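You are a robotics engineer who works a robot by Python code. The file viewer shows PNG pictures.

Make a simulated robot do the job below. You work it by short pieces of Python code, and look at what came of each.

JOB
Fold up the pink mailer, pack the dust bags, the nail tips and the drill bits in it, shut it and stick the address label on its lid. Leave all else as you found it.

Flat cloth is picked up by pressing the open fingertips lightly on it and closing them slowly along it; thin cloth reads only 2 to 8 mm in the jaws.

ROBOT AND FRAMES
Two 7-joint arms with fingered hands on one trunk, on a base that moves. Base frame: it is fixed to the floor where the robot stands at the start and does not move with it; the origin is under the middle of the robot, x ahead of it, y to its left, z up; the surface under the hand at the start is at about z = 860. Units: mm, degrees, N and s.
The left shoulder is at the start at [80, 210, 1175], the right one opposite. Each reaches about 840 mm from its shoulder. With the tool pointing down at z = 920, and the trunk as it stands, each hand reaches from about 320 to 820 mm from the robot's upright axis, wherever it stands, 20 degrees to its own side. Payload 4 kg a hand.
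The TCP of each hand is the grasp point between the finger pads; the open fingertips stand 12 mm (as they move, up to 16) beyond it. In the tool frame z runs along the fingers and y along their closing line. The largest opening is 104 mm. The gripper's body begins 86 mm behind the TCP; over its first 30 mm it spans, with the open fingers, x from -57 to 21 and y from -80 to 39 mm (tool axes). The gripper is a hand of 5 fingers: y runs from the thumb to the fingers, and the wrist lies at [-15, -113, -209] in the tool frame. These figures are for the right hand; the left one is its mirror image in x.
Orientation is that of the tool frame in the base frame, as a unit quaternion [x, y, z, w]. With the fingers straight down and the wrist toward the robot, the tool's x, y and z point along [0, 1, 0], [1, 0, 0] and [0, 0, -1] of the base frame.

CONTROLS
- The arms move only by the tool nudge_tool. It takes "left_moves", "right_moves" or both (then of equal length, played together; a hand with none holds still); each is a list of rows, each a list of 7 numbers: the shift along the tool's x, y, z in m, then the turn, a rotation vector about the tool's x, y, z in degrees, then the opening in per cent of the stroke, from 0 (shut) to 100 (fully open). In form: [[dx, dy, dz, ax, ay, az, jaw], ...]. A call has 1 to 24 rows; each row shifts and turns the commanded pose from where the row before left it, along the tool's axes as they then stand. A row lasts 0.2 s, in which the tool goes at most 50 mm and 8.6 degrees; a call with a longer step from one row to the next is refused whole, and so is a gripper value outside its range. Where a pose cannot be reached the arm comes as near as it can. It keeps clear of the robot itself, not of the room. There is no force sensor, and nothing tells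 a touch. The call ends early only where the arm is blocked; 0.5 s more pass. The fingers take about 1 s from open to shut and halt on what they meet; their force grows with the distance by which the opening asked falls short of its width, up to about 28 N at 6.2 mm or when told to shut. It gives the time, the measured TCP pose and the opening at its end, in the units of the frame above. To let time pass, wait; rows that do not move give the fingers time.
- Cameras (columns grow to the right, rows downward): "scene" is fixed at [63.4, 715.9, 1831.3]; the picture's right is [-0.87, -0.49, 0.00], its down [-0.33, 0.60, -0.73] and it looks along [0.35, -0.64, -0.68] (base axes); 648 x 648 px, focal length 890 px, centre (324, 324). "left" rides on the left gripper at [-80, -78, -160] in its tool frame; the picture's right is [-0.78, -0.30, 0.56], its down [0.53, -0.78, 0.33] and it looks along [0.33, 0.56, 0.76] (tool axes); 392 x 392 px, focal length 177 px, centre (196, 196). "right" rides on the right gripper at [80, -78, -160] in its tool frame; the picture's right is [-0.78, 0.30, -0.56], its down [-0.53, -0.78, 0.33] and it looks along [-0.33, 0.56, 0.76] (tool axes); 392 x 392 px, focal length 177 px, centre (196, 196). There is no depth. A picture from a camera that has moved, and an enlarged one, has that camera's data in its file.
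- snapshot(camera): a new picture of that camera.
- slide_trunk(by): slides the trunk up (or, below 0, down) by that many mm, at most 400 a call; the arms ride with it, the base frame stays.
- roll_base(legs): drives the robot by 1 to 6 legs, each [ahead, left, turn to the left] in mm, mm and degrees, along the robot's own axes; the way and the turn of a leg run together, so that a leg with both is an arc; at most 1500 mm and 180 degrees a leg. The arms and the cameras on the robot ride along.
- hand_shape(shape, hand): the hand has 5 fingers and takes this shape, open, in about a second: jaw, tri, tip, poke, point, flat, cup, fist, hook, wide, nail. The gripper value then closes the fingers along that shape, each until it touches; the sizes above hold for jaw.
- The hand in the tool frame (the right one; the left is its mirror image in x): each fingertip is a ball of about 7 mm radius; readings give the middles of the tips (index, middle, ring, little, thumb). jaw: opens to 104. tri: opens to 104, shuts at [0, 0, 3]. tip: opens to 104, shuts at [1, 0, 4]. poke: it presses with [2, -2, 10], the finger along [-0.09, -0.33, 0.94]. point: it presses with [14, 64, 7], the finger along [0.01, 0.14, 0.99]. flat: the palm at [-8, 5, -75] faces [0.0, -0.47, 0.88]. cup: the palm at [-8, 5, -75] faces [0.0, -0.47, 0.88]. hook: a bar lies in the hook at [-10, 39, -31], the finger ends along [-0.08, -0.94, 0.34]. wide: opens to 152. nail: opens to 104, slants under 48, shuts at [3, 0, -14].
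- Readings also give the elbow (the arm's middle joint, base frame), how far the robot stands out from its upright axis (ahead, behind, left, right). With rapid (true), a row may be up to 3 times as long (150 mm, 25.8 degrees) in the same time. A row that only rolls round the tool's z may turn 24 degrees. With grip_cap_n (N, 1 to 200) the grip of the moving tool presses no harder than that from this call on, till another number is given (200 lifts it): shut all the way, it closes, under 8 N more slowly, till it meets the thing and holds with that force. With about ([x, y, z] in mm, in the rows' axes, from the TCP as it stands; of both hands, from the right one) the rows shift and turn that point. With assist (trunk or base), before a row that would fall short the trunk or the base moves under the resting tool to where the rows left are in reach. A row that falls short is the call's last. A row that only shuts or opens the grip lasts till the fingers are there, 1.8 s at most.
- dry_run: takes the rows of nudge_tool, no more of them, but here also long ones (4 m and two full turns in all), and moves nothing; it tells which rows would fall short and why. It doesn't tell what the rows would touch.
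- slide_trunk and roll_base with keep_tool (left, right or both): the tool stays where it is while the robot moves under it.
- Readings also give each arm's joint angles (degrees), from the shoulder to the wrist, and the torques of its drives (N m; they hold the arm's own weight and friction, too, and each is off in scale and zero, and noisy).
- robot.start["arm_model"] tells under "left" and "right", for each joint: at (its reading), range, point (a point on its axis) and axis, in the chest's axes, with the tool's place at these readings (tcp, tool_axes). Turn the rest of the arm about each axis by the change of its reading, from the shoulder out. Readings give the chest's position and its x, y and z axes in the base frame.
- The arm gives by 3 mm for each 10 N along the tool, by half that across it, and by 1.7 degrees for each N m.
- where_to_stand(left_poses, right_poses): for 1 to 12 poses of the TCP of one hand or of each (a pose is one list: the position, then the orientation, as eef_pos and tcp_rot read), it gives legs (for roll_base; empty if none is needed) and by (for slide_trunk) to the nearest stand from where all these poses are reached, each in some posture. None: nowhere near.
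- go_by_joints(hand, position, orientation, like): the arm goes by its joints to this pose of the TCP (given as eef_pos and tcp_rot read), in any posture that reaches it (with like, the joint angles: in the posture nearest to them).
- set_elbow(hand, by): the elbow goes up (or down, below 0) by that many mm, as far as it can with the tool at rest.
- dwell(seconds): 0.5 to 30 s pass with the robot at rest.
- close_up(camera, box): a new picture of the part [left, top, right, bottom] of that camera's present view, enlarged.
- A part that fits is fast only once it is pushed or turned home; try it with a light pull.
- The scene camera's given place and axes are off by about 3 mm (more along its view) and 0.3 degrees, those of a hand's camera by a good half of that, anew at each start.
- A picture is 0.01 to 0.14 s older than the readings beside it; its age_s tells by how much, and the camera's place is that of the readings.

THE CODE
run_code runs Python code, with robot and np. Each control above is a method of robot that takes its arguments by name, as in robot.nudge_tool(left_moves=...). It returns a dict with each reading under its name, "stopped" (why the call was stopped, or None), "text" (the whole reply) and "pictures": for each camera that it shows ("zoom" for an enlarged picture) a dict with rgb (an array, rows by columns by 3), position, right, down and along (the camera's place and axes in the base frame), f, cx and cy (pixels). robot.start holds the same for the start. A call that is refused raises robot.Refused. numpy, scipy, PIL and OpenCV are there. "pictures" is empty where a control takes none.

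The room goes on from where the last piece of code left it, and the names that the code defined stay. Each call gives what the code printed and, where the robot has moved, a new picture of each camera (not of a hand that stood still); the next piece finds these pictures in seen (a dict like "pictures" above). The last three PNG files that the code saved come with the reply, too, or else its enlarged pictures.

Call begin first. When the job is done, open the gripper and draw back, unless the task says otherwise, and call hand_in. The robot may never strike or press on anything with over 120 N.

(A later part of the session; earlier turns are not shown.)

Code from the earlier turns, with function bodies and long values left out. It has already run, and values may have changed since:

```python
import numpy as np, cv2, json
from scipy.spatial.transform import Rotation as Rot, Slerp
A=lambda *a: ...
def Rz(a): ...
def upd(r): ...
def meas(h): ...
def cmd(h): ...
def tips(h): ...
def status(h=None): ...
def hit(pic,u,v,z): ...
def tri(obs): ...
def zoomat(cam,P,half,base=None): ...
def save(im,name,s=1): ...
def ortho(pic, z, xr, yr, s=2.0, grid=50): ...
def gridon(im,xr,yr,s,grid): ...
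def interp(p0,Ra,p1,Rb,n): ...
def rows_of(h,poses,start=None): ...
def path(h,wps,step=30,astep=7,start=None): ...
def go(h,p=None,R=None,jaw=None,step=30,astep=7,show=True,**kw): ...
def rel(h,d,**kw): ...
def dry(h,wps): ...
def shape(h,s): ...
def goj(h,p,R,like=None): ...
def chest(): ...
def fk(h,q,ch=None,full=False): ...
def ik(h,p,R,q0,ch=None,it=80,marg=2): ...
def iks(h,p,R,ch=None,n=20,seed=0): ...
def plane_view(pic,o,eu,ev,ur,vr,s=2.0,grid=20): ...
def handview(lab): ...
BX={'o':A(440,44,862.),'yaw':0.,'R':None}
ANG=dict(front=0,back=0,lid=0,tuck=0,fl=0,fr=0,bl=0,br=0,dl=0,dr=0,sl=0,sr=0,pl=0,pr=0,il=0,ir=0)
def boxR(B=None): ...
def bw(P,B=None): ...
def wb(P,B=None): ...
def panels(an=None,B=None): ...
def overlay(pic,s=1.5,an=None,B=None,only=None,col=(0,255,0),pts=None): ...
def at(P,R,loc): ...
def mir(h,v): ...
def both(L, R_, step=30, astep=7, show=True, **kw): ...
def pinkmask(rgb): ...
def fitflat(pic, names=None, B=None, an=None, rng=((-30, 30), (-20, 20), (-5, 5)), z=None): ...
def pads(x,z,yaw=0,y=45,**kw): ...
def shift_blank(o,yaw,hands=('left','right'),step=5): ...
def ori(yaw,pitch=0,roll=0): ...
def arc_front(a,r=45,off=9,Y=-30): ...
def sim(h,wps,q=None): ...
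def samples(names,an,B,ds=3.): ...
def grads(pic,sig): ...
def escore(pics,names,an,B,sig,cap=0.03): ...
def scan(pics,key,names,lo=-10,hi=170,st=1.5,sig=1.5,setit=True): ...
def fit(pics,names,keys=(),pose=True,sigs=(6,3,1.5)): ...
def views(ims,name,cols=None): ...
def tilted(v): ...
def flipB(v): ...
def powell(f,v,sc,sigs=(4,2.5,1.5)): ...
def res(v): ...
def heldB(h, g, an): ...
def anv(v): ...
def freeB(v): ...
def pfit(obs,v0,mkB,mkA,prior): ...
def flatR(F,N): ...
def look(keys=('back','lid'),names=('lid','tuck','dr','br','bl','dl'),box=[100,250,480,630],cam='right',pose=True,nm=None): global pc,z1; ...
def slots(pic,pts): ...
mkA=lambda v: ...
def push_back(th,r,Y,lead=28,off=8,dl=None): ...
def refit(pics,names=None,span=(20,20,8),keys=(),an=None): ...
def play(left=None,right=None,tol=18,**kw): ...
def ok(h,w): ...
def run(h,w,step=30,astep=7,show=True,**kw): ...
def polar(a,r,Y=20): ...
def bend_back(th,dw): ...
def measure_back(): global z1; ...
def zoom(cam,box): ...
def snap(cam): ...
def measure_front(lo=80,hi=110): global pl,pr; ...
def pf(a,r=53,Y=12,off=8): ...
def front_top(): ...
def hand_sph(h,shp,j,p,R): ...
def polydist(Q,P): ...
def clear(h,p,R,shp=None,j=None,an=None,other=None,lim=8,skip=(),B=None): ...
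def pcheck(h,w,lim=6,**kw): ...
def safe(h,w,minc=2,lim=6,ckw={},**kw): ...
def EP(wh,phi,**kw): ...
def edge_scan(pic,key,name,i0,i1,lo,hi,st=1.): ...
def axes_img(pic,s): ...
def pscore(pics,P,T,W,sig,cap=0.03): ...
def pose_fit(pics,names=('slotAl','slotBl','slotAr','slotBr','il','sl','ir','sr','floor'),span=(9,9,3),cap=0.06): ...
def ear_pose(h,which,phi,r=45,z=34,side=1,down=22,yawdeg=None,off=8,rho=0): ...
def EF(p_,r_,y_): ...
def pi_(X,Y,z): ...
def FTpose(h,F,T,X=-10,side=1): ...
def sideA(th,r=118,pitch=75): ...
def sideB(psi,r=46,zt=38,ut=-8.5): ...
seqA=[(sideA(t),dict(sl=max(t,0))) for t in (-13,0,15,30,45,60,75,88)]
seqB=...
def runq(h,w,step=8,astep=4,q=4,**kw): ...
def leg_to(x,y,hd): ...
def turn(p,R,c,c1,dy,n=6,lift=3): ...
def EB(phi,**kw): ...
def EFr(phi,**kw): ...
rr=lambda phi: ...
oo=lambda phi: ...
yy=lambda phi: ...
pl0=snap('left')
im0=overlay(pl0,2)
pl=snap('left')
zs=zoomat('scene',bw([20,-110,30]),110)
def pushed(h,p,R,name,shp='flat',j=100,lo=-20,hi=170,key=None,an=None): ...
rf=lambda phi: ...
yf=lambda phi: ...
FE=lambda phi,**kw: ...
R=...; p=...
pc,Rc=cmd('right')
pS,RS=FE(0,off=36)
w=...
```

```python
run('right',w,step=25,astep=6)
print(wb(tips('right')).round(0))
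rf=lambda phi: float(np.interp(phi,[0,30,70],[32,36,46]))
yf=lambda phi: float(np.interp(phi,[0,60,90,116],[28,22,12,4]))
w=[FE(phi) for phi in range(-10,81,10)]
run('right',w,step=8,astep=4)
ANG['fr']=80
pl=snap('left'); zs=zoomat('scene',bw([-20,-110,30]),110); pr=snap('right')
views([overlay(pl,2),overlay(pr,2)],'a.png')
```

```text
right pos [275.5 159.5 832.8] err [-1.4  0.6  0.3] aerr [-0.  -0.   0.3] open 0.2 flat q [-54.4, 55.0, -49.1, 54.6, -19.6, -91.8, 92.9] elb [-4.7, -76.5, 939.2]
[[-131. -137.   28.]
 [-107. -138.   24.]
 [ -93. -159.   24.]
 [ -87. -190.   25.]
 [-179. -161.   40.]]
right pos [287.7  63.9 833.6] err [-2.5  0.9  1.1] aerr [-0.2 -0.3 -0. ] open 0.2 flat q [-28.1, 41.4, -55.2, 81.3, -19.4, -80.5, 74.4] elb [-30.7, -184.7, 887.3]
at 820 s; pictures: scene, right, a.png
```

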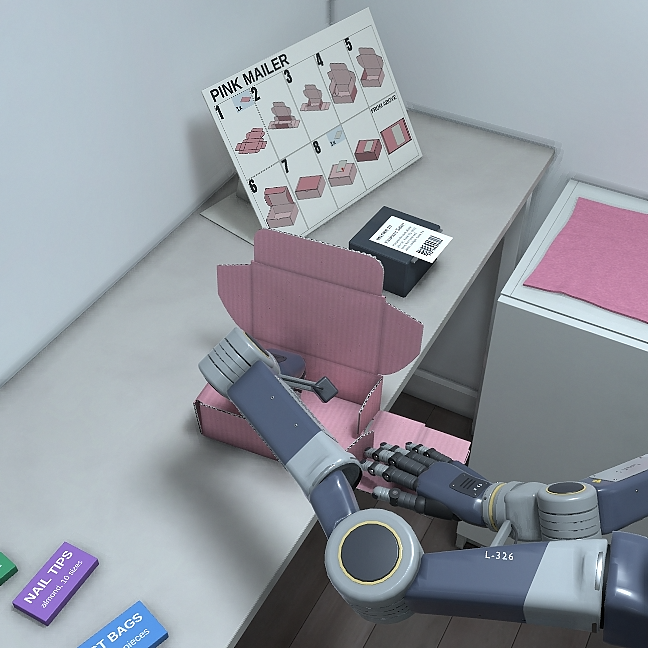

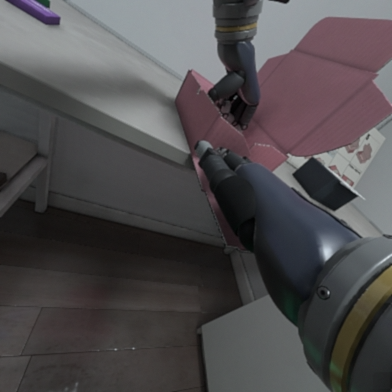

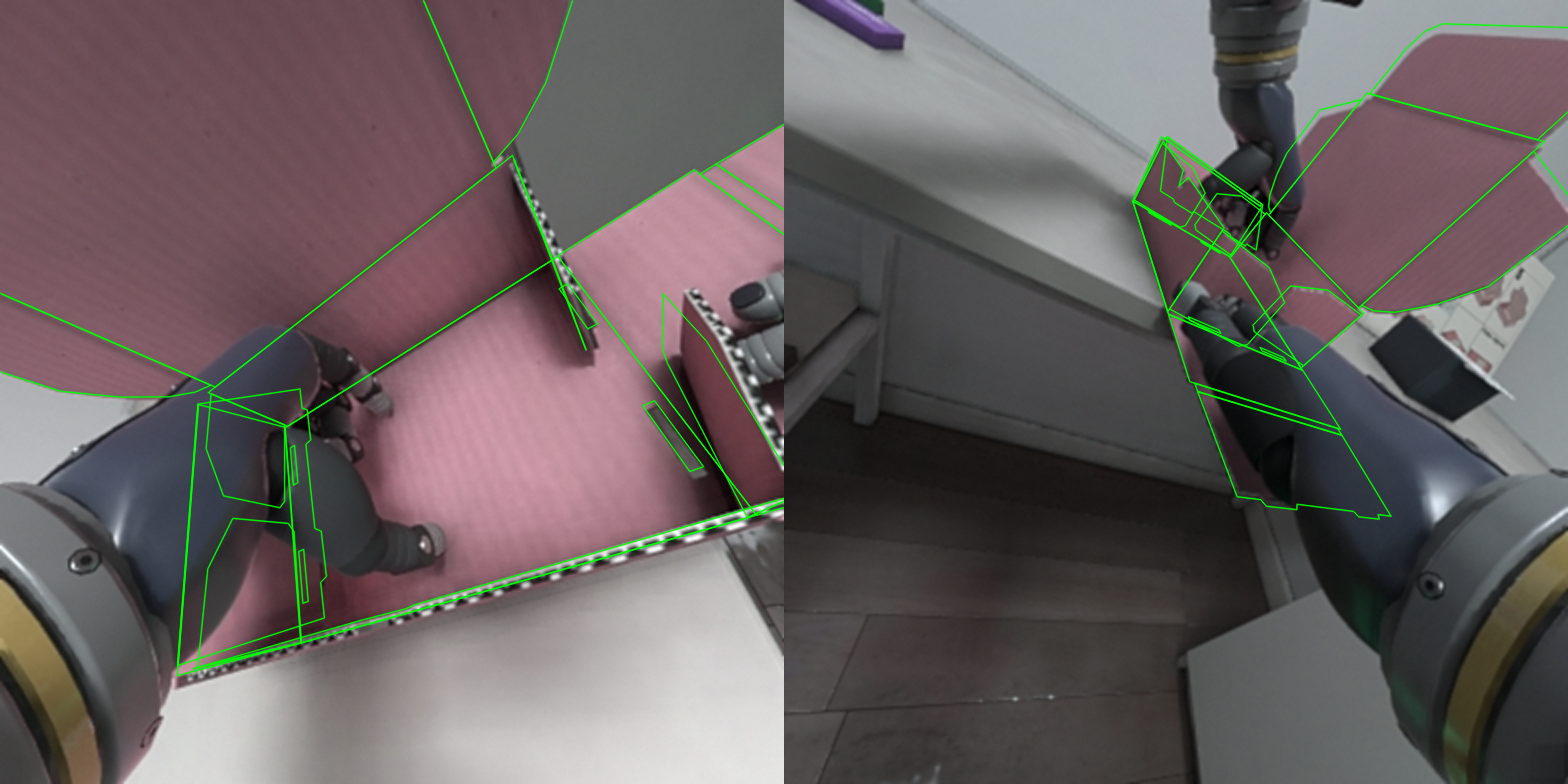

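```python
print(edge_scan(pl,'fr','fr',3,4,55,100))
w=[FE(phi) for phi in (90,100,108,114)]
run('right',w,step=6,astep=4)
pl=snap('left'); print(edge_scan(pl,'fr','fr',4,5,95,140),edge_scan(pl,'fr','fr',3,4,95,140),pushed('right',*meas('right'),'fr',hi=150))
save(overlay(pl,2),'a.png')
```

```text
(75.0, 5.0)
right pos [310.   48.3 833.4] err [-1.9  0.7  0.9] aerr [ 0.2 -0.7  0.2] open 0.2 flat q [-19.1, 40.1, -55.8, 83.4, -11.7, -67.3, 62.0] elb [-35.0, -213.9, 889.7]
(120.0, 5.4) (117.0, 4.6) (113.0, 'idxtip')
at 821 s; pictures: scene, right, a.png
```

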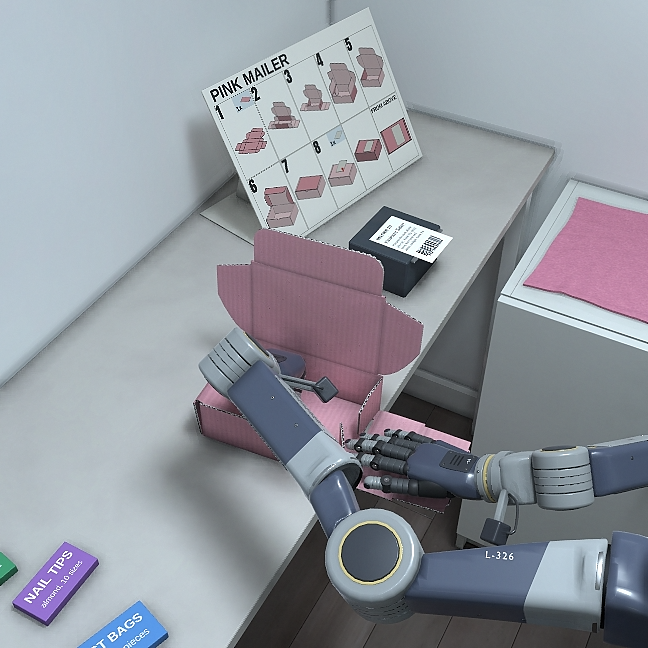

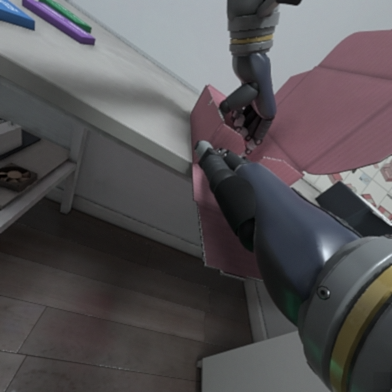

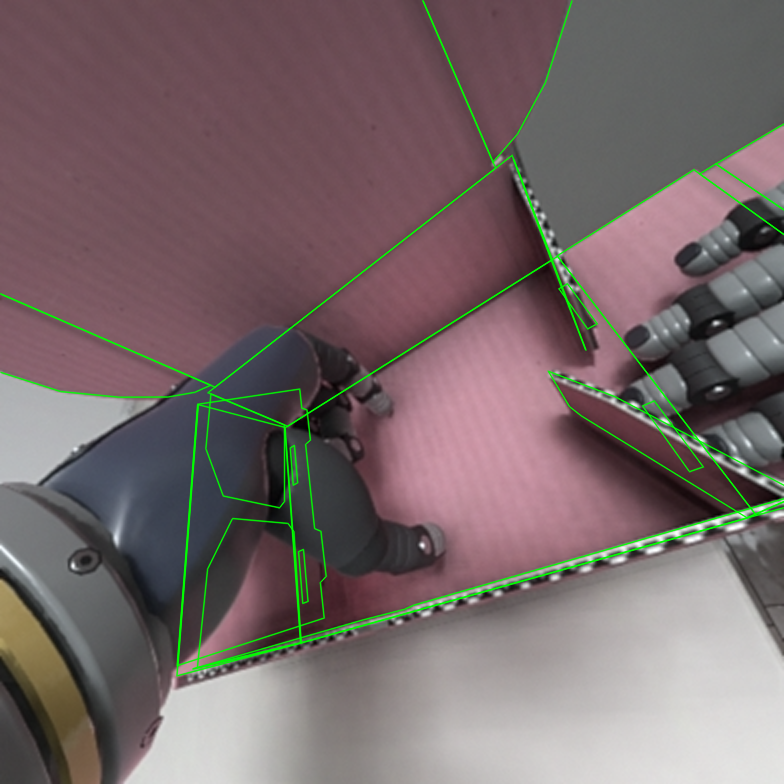

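```python
run('right',[FE(116)],step=6,astep=4)
upd(robot.dwell(seconds=5))
pl=snap('left'); print(edge_scan(pl,'fr','fr',4,5,95,140),edge_scan(pl,'fr','fr',3,4,95,140))
w=[FE(phi) for phi in (108,100,90,80,68)]
run('right',w,step=6,astep=4)
upd(robot.dwell(seconds=1))
pl=snap('left'); print(edge_scan(pl,'fr','fr',4,5,70,110),edge_scan(pl,'fr','fr',3,4,70,110))
save(overlay(pl,2),'a.png')
```

```text
right pos [310.3  47.2 833.5] err [-2.9  0.   1. ] aerr [ 0.5 -0.2 -0.1] open 96.2 flat q [-18.8, 40.2, -55.6, 83.5, -10.8, -67.0, 61.4] elb [-34.0, -215.5, 889.0]
(123.0, 5.0) (120.0, 4.6)
right pos [282.5  72.1 834. ] err [-1.5 -0.7  1.5] aerr [ 0.4 -0.2  0. ] open 0.1 flat q [-32.1, 43.1, -54.6, 79.1, -20.4, -85.2, 79.0] elb [-21.8, -170.3, 893.9]
(92.0, 5.2) (91.0, 4.8)
at 830 s; pictures: scene, right, a.png
```

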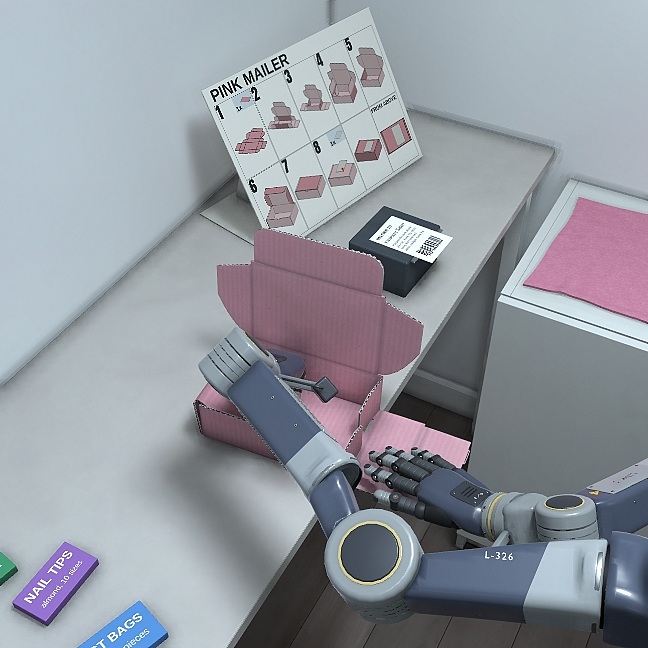

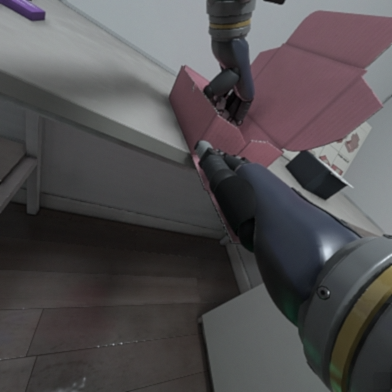

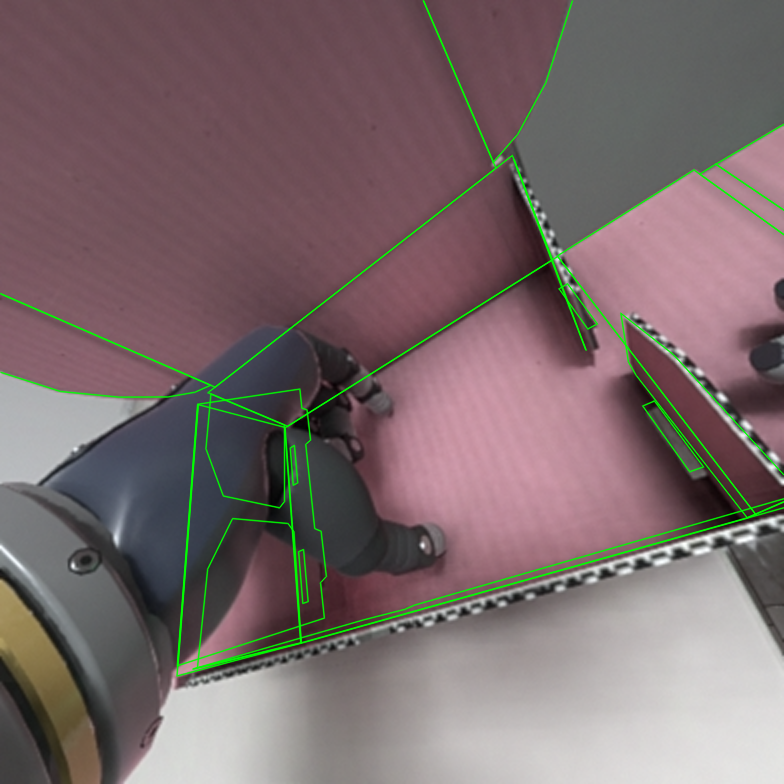

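```python
ANG['fr']=90; ANG['br']=100
pc,Rc=cmd('right')
w=[(pc+A(-50,-10,20),Rc),(A(235,-30,930),Rz(5)@ori(0,35))]
pcheck('right',w,lim=15); run('right',w)
shape('right','tip')
def IP(P,R,j,h='right'): return at(bw(P),R,mir(h,A(1,7+.52*j,4)))
for roll in (-20,20):
    R=ori(BX['yaw']+90,10,roll)
    for P in ([18,-78,80],[18,-78,42],[18,-108,42]):
        print(roll,P,clear('right',IP(P,R,60),R,'tip',60,lim=14))
```

```text
right pos [234.2 -32.6 929.4] err [-0.8 -2.6 -0.6] aerr [ 0.1 -0.4  0.1] open 0.1 flat q [7.1, 28.0, -68.8, 117.1, -17.8, -68.6, 41.8] elb [-114.4, -265.9, 855.3]
-20 [18, -78, 80] hand:palm/cam+13
-20 [18, -78, 42] br:mid2+7
-20 [18, -108, 42] fr:idxtip+10 br:idx2-2
20 [18, -78, 80] lid:lit1-10 dr:palm-14
20 [18, -78, 42] back:lit2-7 lid:lit1-10 br:lit2-5 dr:palm-16
20 [18, -108, 42] back:lit1+6 lid:ring1+13 fr:idxtip+13 br:idx2-4 dr:palm-12
at 833 s; pictures: scene, right
```

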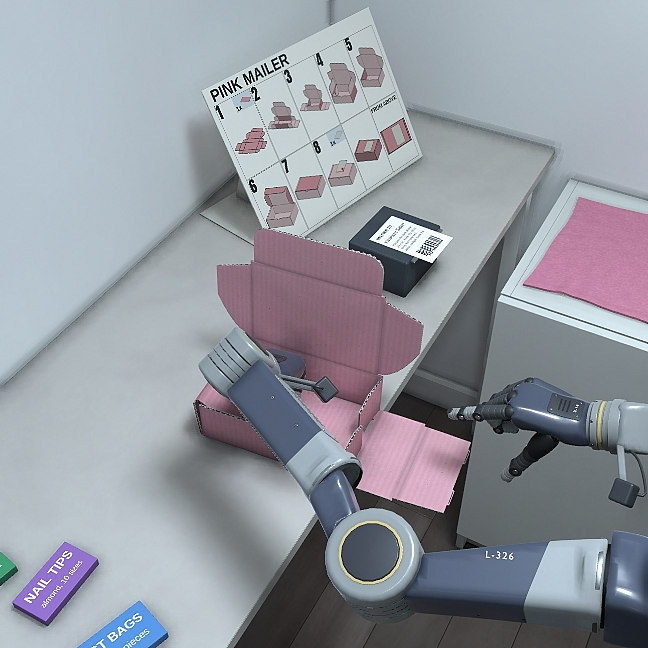

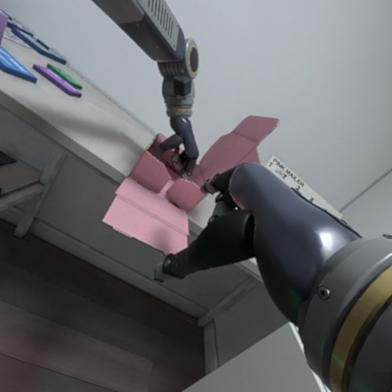

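```python
R=ori(BX['yaw']+90,12,-16)
def pulled(h,p,R,name,shp,j,lo=40,hi=170):
    C,r,nm=hand_sph(h,shp,j,A(p),R)
    for a in np.arange(lo,hi,.5):
        d=polydist(C,panels({**ANG,name:a})[name])-r-.8
        if d.min()<0: return float(a),nm[d.argmin()]
for Y in (-95,-100,-105,-110): print(Y,pulled('right',IP([18,Y,44],R,60),R,'br','tip',60,lo=60))
w=[(IP([10,-170,100],R,60),R,60.),(IP([18,-80,82],R,60),R,60.),(IP([18,-78,44],R,60),R,60.)]
safe('right',w,step=20)
print(wb(tips('right')).round(0))
run('right',[(IP([18,-104,44],R,60),R)],step=4)
pl=snap('left'); scan([pl],'br',['br'],60,120,1); im0=overlay(pl,2)
run('right',[(IP([18,-80,44],R,60),R)],step=6); upd(robot.dwell(seconds=.7))
pl=snap('left'); zs=zoomat('scene',bw([20,-110,30]),110); scan([pl],'br',['br'],60,120,1)
views([im0,overlay(pl,2)],'a.png')
```

```text
-95 (92.5, 'idxtip')
-100 (87.5, 'idxtip')
-105 (82.5, 'idxtip')
-110 (77.5, 'idxtip')
right pos [383.5 -18.2 901.7] err [-2.1  0.2 -0.4] aerr [ 0.  -0.2  0.1] open 59.7 tip q [-22.8, 62.3, -51.0, 65.5, 4.5, -77.7, 34.3] elb [42.2, -205.7, 972.1]
[[  18.  -80.   44.]
 [  13. -133.   85.]
 [  26. -138.   96.]
 [  36. -140.  106.]
 [  19. -155.   29.]]
right pos [359.  -20.2 902.2] err [-0.7  0.7  0.1] aerr [ 0.  -0.2  0.2] open 60.2 tip q [-20.3, 60.0, -53.2, 72.8, 4.1, -81.7, 35.7] elb [34.7, -216.0, 962.6]
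br [(101.0, 0.86), (84.0, 0.72), (69.0, 0.39)]
right pos [381.4 -19.4 903. ] err [-2.2 -0.8  0.9] aerr [ 0.  -0.2  0.2] open 60.2 tip q [-22.2, 62.4, -52.0, 66.3, 5.1, -78.2, 34.8] elb [40.8, -207.4, 970.2]
br [(119.0, 0.5), (89.0, 0.43), (100.0, 0.42)]
at 840 s; pictures: scene, right, a.png
```

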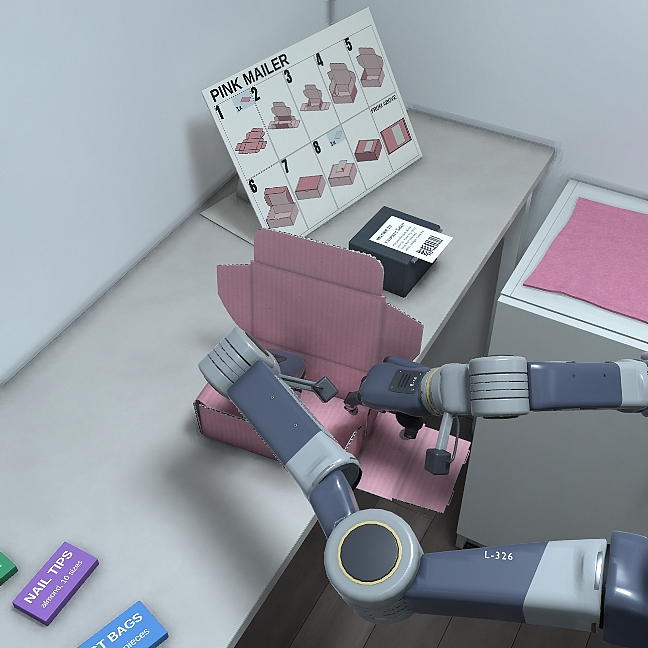

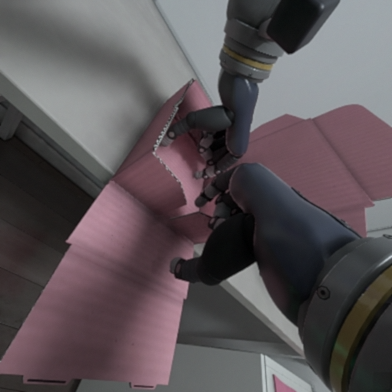

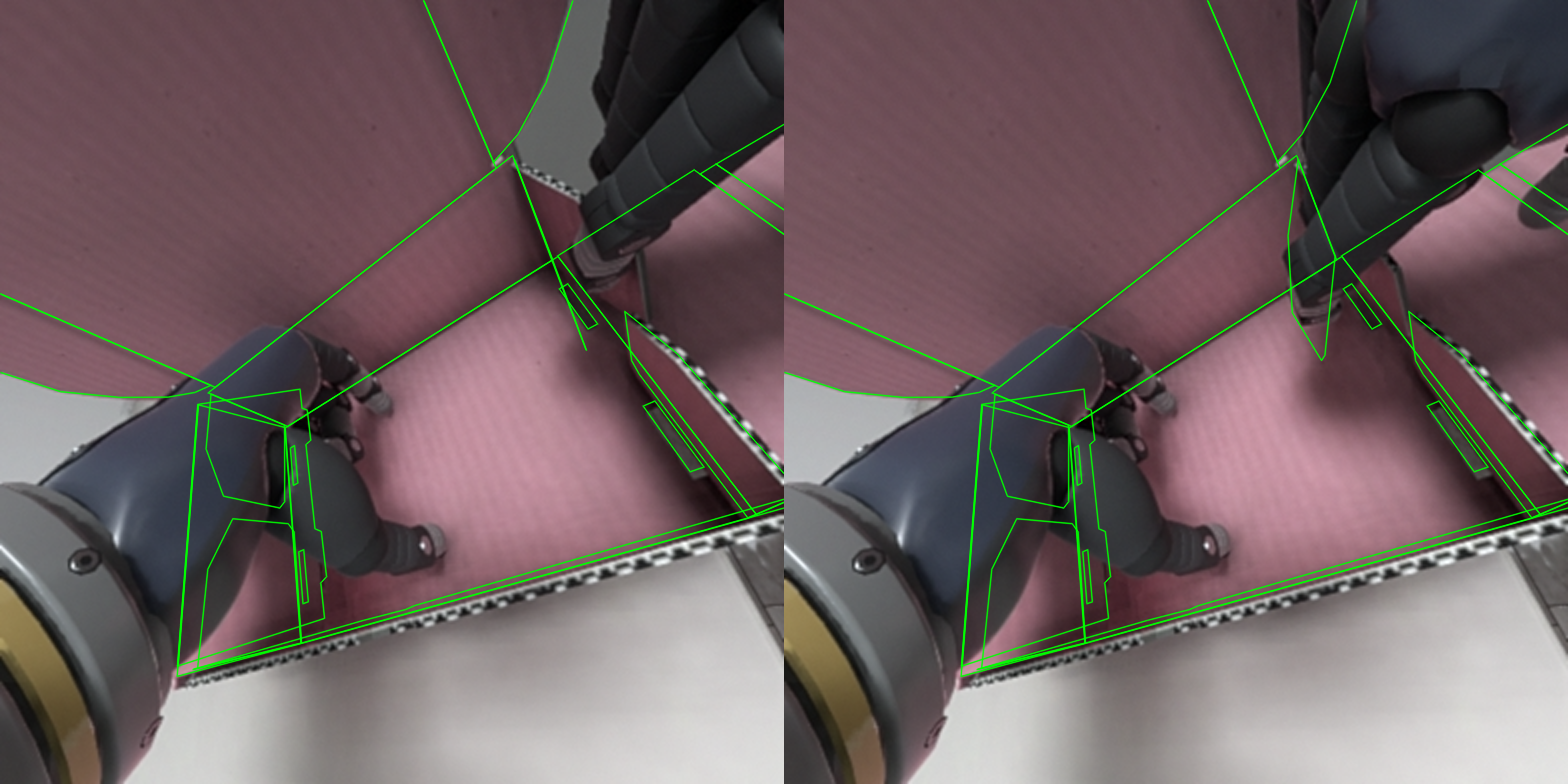

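```python
ANG['br']=89
w=[(IP([18,-80,84],R,60),R,60.),(IP([10,-180,100],R,60),R,60.)]
run('right',w,step=20)
pl=snap('left'); zs=zoomat('scene',bw([20,-110,30]),110)
views([overlay(pl,2),overlay(zs,1.2)],'a.png')
for ft,an in seqA: print(np.round(ft[0]),np.round(ft[1]),an)
mirAn=lambda an:{k[0]+'r':v for k,v in an.items()}
for ft,an in seqA+seqB:
    p,R_,j=FTpose('right',*ft,side=-1); print(p.round(0),round(j),mirAn(an),clear('right',p,R_,'jaw',j,{**ANG,**mirAn(an)},lim=6))
```

```text
right pos [281.  -18.8 958.8] err [-2.3  1.4  0.7] aerr [ 0.  -0.2  0.2] open 60.2 tip q [-18.8, 60.4, -52.6, 91.9, 5.1, -100.1, 35.7] elb [32.0, -221.1, 964.4]
[-113.  -34.] [-144. -148.] {'sl': 0}
[-118.   -8.] [-149. -122.] {'sl': 0}
[-116.   23.] [-147.  -91.] {'sl': 15}
[-106.   52.] [-137.  -62.] {'sl': 30}
[-89.  78.] [-120.  -36.] {'sl': 45}
[-66.  98.] [-96. -16.] {'sl': 60}
[-38. 112.] [-69.  -2.] {'sl': 75}
[-12. 118.] [-43.   4.] {'sl': 88}
[259.  -3. 772.] 100 {'sr': 0} 
[255.  -3. 798.] 100 {'sr': 0} ir:midtip-8
[257.  -3. 829.] 100 {'sr': 15} ir:ring2-8
[266.  -2. 858.] 100 {'sr': 30} ir:mid2-8
[283.  -0. 884.] 100 {'sr': 45} ir:mid2-4
[306.   2. 904.] 100 {'sr': 60} ir:midtip-1
[334.   5. 918.] 100 {'sr': 75} ir:midtip-1
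[360.   7. 924.] 100 {'sr': 88} ir:midtip-1
[377.   9. 928.] 91 {'sr': 90, 'pr': 5.0, 'ir': 5.0} ir:midtip-0
[389.  10. 931.] 83 {'sr': 90, 'pr': 14.0, 'ir': 14.0} sr:thtip+5 ir:midtip-0
[398.  11. 933.] 74 {'sr': 90, 'pr': 22.5, 'ir': 22.5} fr:thtip+4 sr:thtip+1 ir:midtip-0
[405.  12. 929.] 65 {'sr': 90, 'pr': 34.0, 'ir': 34.0} fr:thtip+4 sr:thtip+1 ir:midtip-0
[410.  12. 923.] 56 {'sr': 90, 'pr': 45.0, 'ir': 45.0} fr:thtip+4 sr:thtip+1 ir:midtip-0
[411.  12. 916.] 47 {'sr': 90, 'pr': 56.0, 'ir': 56.0} fr:thtip+3 sr:thtip+0 ir:midtip-0
[408.  12. 908.] 36 {'sr': 90, 'pr': 67.5, 'ir': 67.5} fr:thtip+3 sr:thtip-0 pr:th2+2 ir:midtip-1
[401.  11. 901.] 22 {'sr': 90, 'pr': 80.0, 'ir': 80.0} fr:thtip+1 sr:th2-3 pr:th2-2 ir:midtip-1
[395.  10. 899.] 10 {'sr': 90, 'pr': 89.0, 'ir': 89.0} fr:thtip+1 br:ringtip+4 sr:th2-2 pr:th2+0 ir:ringtip-2
at 842 s; pictures: scene, right, a.png
```

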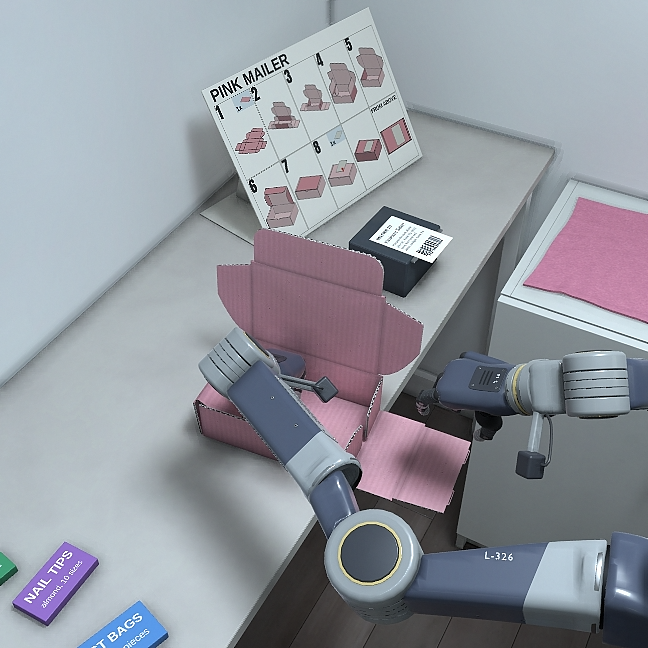

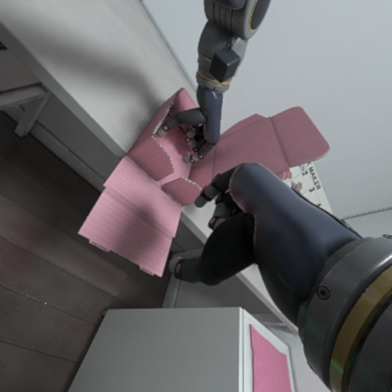

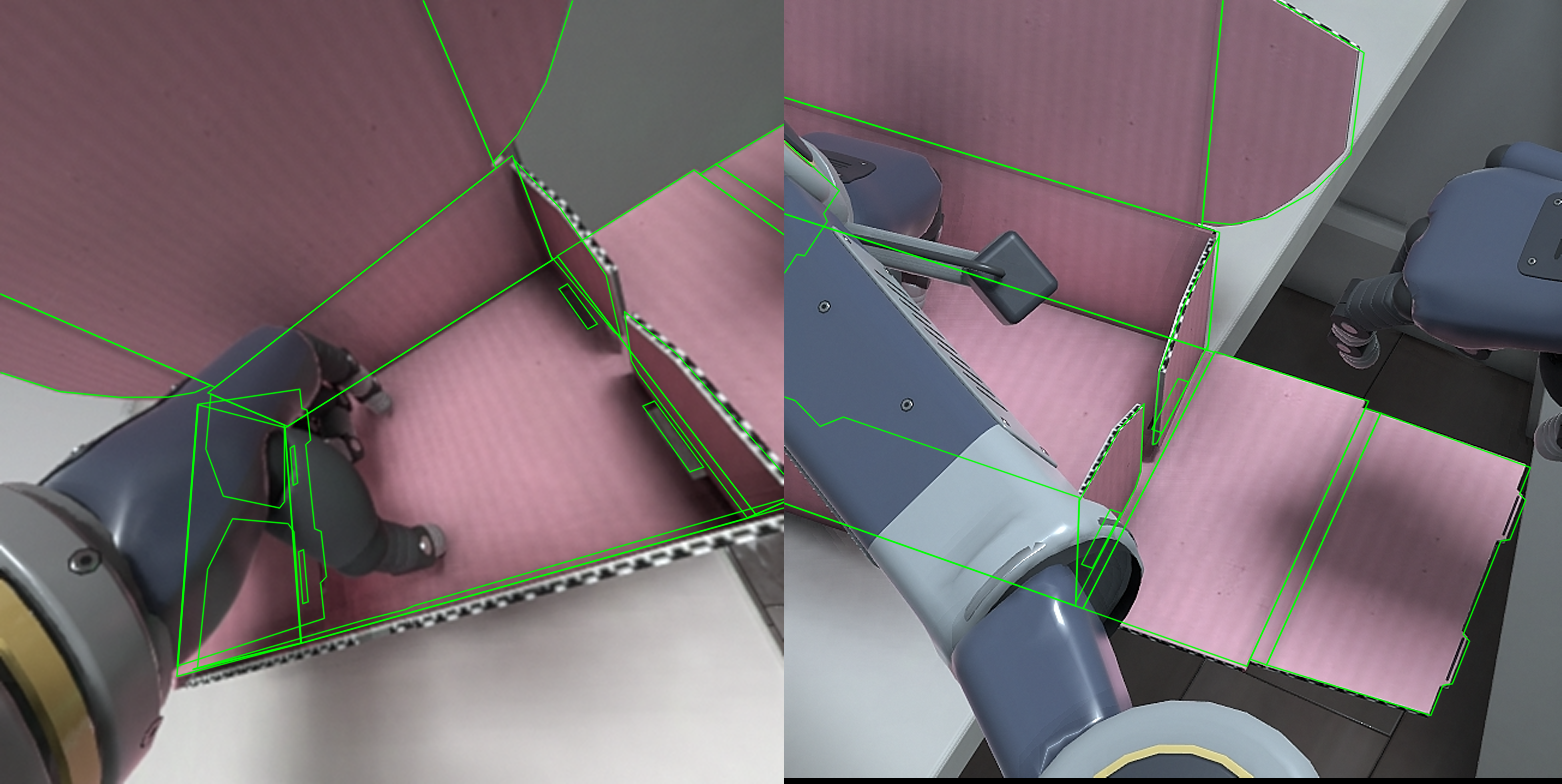

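```python
pA,RA,_=FTpose('right',*seqA[0][0],side=-1)
back=boxR()@A(0,-48,0)
preR=[(pA+back+A(0,0,110),RA,100.),(pA+back,RA,100.),(pA,RA,100.)]
pc,Rc=cmd('right')
run('right',[(A(230,-40,980),ori(5,30))])
shape('right','jaw')
wall=preR+[FTpose('right',*ft,side=-1) for ft,an in seqA[1:]+seqB]
pcheck('right',preR,lim=12); print(dry('right',[(a,b) for a,b,c in wall])); sim('right',preR)
```

```text
right pos [228.3 -41.  982. ] err [-1.7 -1.   2. ] aerr [-0.1 -0.2  0.3] open 60.2 tip q [-1.0, 41.6, -57.2, 120.0, -2.8, -85.6, 38.9] elb [-51.4, -270.6, 889.7]
pcheck right ir:mid2+7@14
every row is in reach
right fingertips at the last pose, as now bent (base frame): [[451.0, 22.0, 893.0], [453.0, 5.0, 891.0], [455.0, -11.0, 894.0], [456.0, -27.0, 914.0], [335.0, 5.0, 902.0]]
sim right [ 72. -36. -66.  61. -55.  60.  12.] worst 0.4 elbow [-215.    5.  884.] wrist [ 30. -40. 716.]
at 845 s; pictures: scene, right
```

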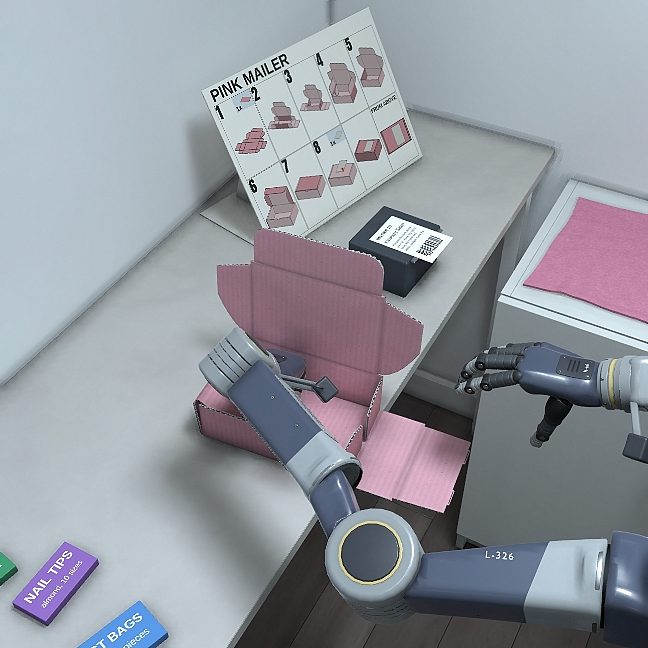

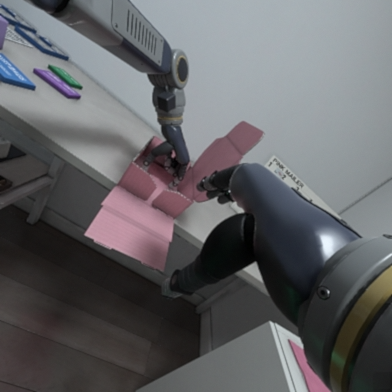

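```python
run('right',preR,step=20,astep=5)
w=[FTpose('right',*ft,side=-1) for ft,an in seqA[1:5]]
ok('right',[(a,b) for a,b,c in w]); runq('right',w,step=10)
ANG['sr']=47
pl=snap('left'); zs=zoomat('scene',bw([20,-110,30]),120)
views([overlay(pl,2),overlay(zs,1.2)],'a.png')
```

```text
right pos [256.2  -3.7 771. ] err [-3.2 -1.1 -0.6] aerr [ 0.4 -0.2  0.4] open 96.0 jaw q [9.2, 19.2, -93.5, 61.1, -113.9, -65.5, 138.9] elb [-145.8, -250.4, 840.4]
right pos [282.4  -2.  883.8] err [-0.9 -1.7  0.1] aerr [ 0.3 -0.2  0.3] open 96.2 jaw q [14.3, 20.2, -87.3, 82.6, -106.7, -48.4, 121.2] elb [-150.6, -261.6, 841.4]
at 856 s; pictures: scene, right, a.png
```

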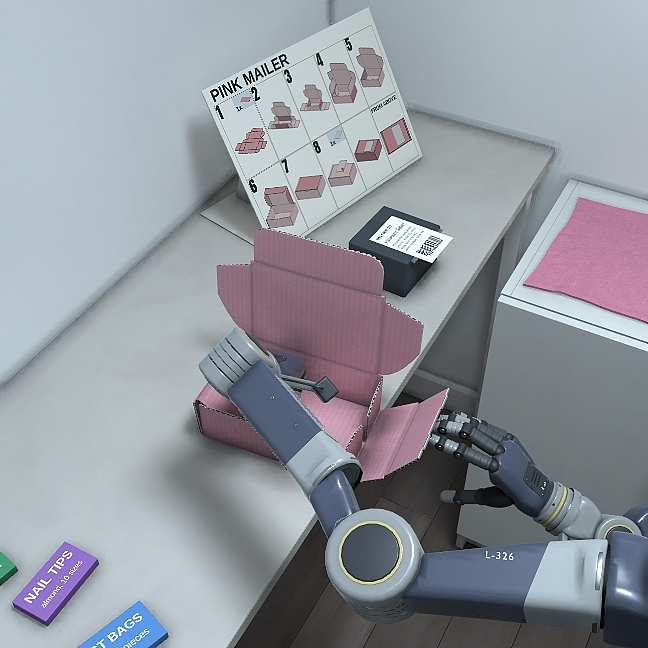

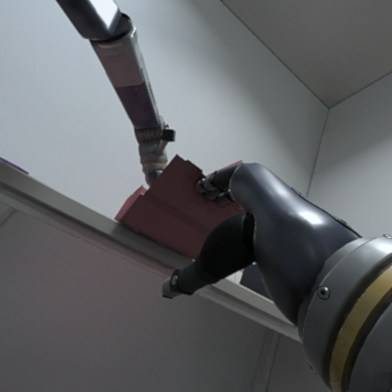

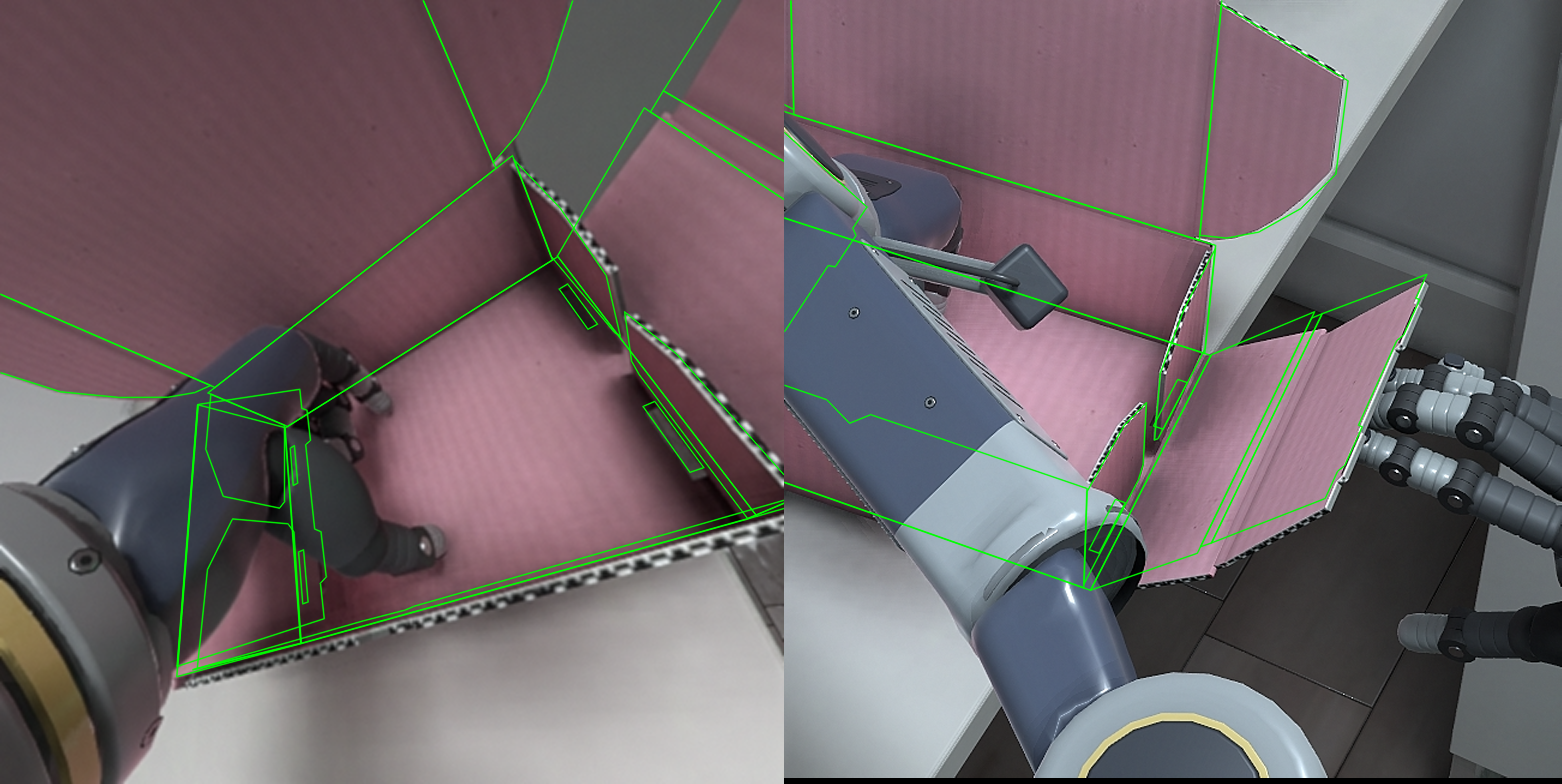

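```python
w=[FTpose('right',*ft,side=-1) for ft,an in seqA[5:]+seqB[:5]]
pcheck('right',w,lim=12,skip=('ir','sr','pr'))
ok('right',[(a,b) for a,b,c in w]); runq('right',w,step=8)
ANG.update(mirAn(seqB[4][1]))
pl=snap('left'); zs=zoomat('scene',bw([20,-90,50]),100); pr=snap('right')
views([overlay(pl,2),overlay(pr,2)],'a.png'); save(overlay(zs,1.2),'b.png')
```

```text
pcheck right fr:thtip+4@9 br:thtip+12@9
right pos [408.5  10.4 924.8] err [-1.1 -1.5  1.4] aerr [ 0.1 -0.5  0.3] open 61.0 jaw q [-13.2, 54.5, -58.4, 75.0, -6.3, -52.1, 53.3] elb [12.0, -243.3, 940.6]
at 864 s; pictures: scene, right, a.png, b.png
```

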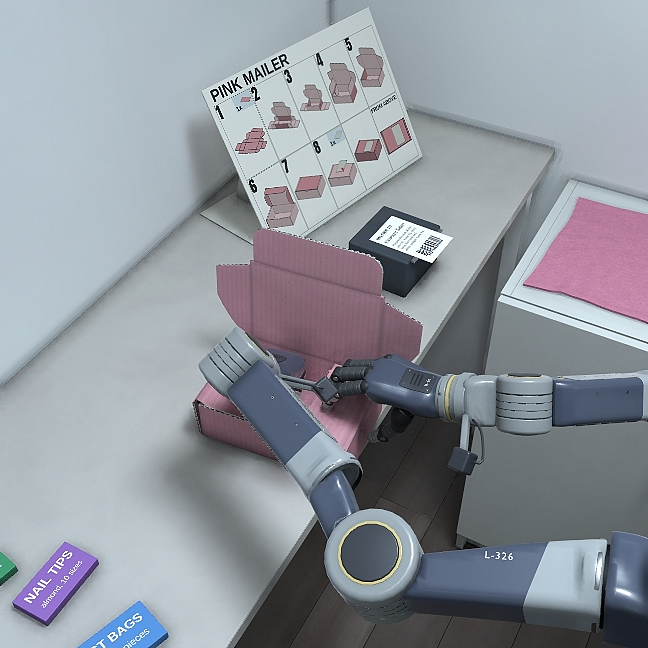

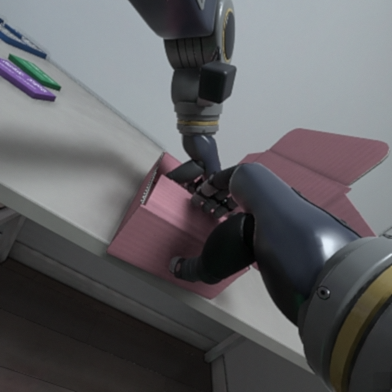

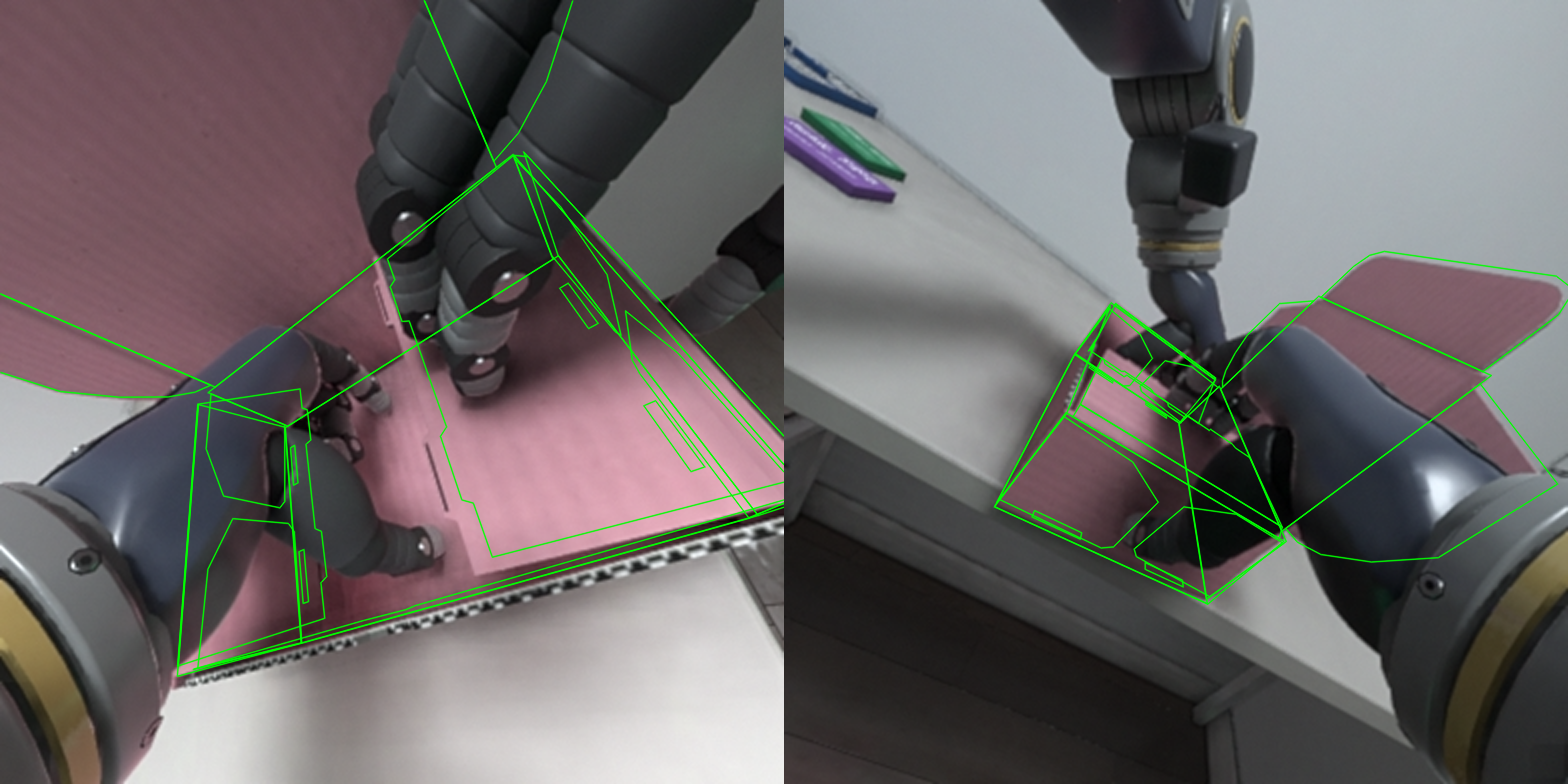

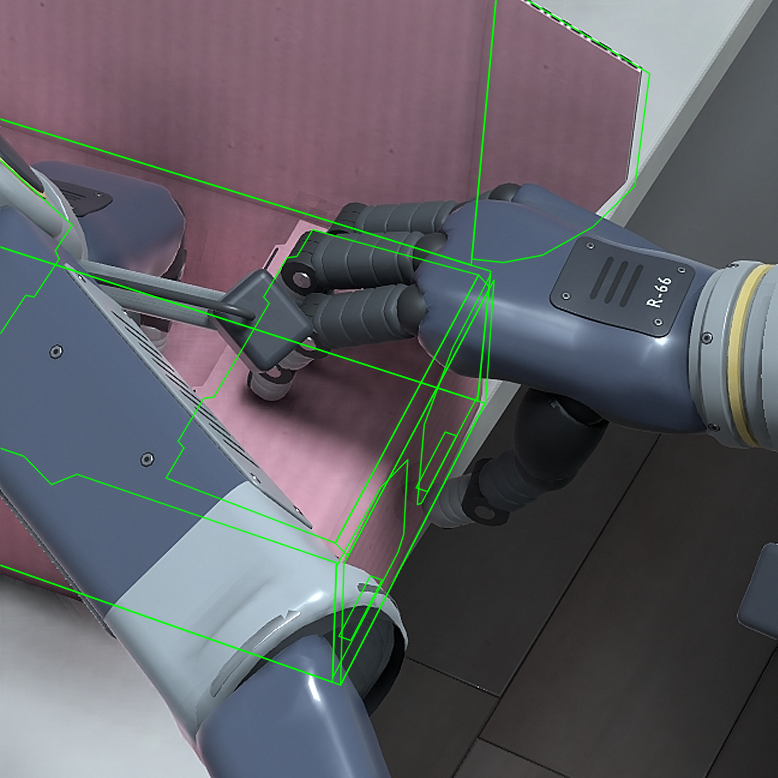

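```python
w=[FTpose('right',*ft,side=-1) for ft,an in seqB[5:]]
pcheck('right',w,lim=12,skip=('ir','sr','pr'))
ok('right',[(a,b) for a,b,c in w]); runq('right',w,step=5,astep=3,grip_cap_n=200)
z0=zoomat('left',bw([-10,-100,15]),75)
p,R=cmd('right')
r=play(right=[(p,R,0.)]*3); status('right')
ANG.update(sr=90,pr=90,ir=90)
z=zoomat('left',bw([-10,-100,15]),75)
up2=lambda z: cv2.resize(z['rgb'],None,fx=2,fy=2,interpolation=cv2.INTER_CUBIC)
views([up2(z0),up2(z)],'a.png')
print(wb(tips('right')).round(0))
```

```text
pcheck right fr:thtip+1@7 br:ringtip+4@8
right pos [395.5  10.1 898.8] err [ 0.9 -0.4  0.1] aerr [0.3 0.  0.1] open 33.3 jaw q [-25.5, 74.4, -49.5, 44.9, 33.5, -74.9, 28.8] elb [66.5, -192.0, 1025.5]
right pos [395.6  10.  898.7] err [ 1.  -0.5 -0. ] aerr [0.3 0.  0.1] open 30.1 jaw q [-25.5, 74.4, -49.4, 44.8, 33.6, -74.9, 28.7] elb [66.5, -192.0, 1025.5]
[[ -15.  -79.   31.]
 [   2.  -79.   31.]
 [  18.  -82.   35.]
 [  34.  -84.   46.]
 [ -10. -121.   36.]]
at 875 s; pictures: scene, right, a.png
```

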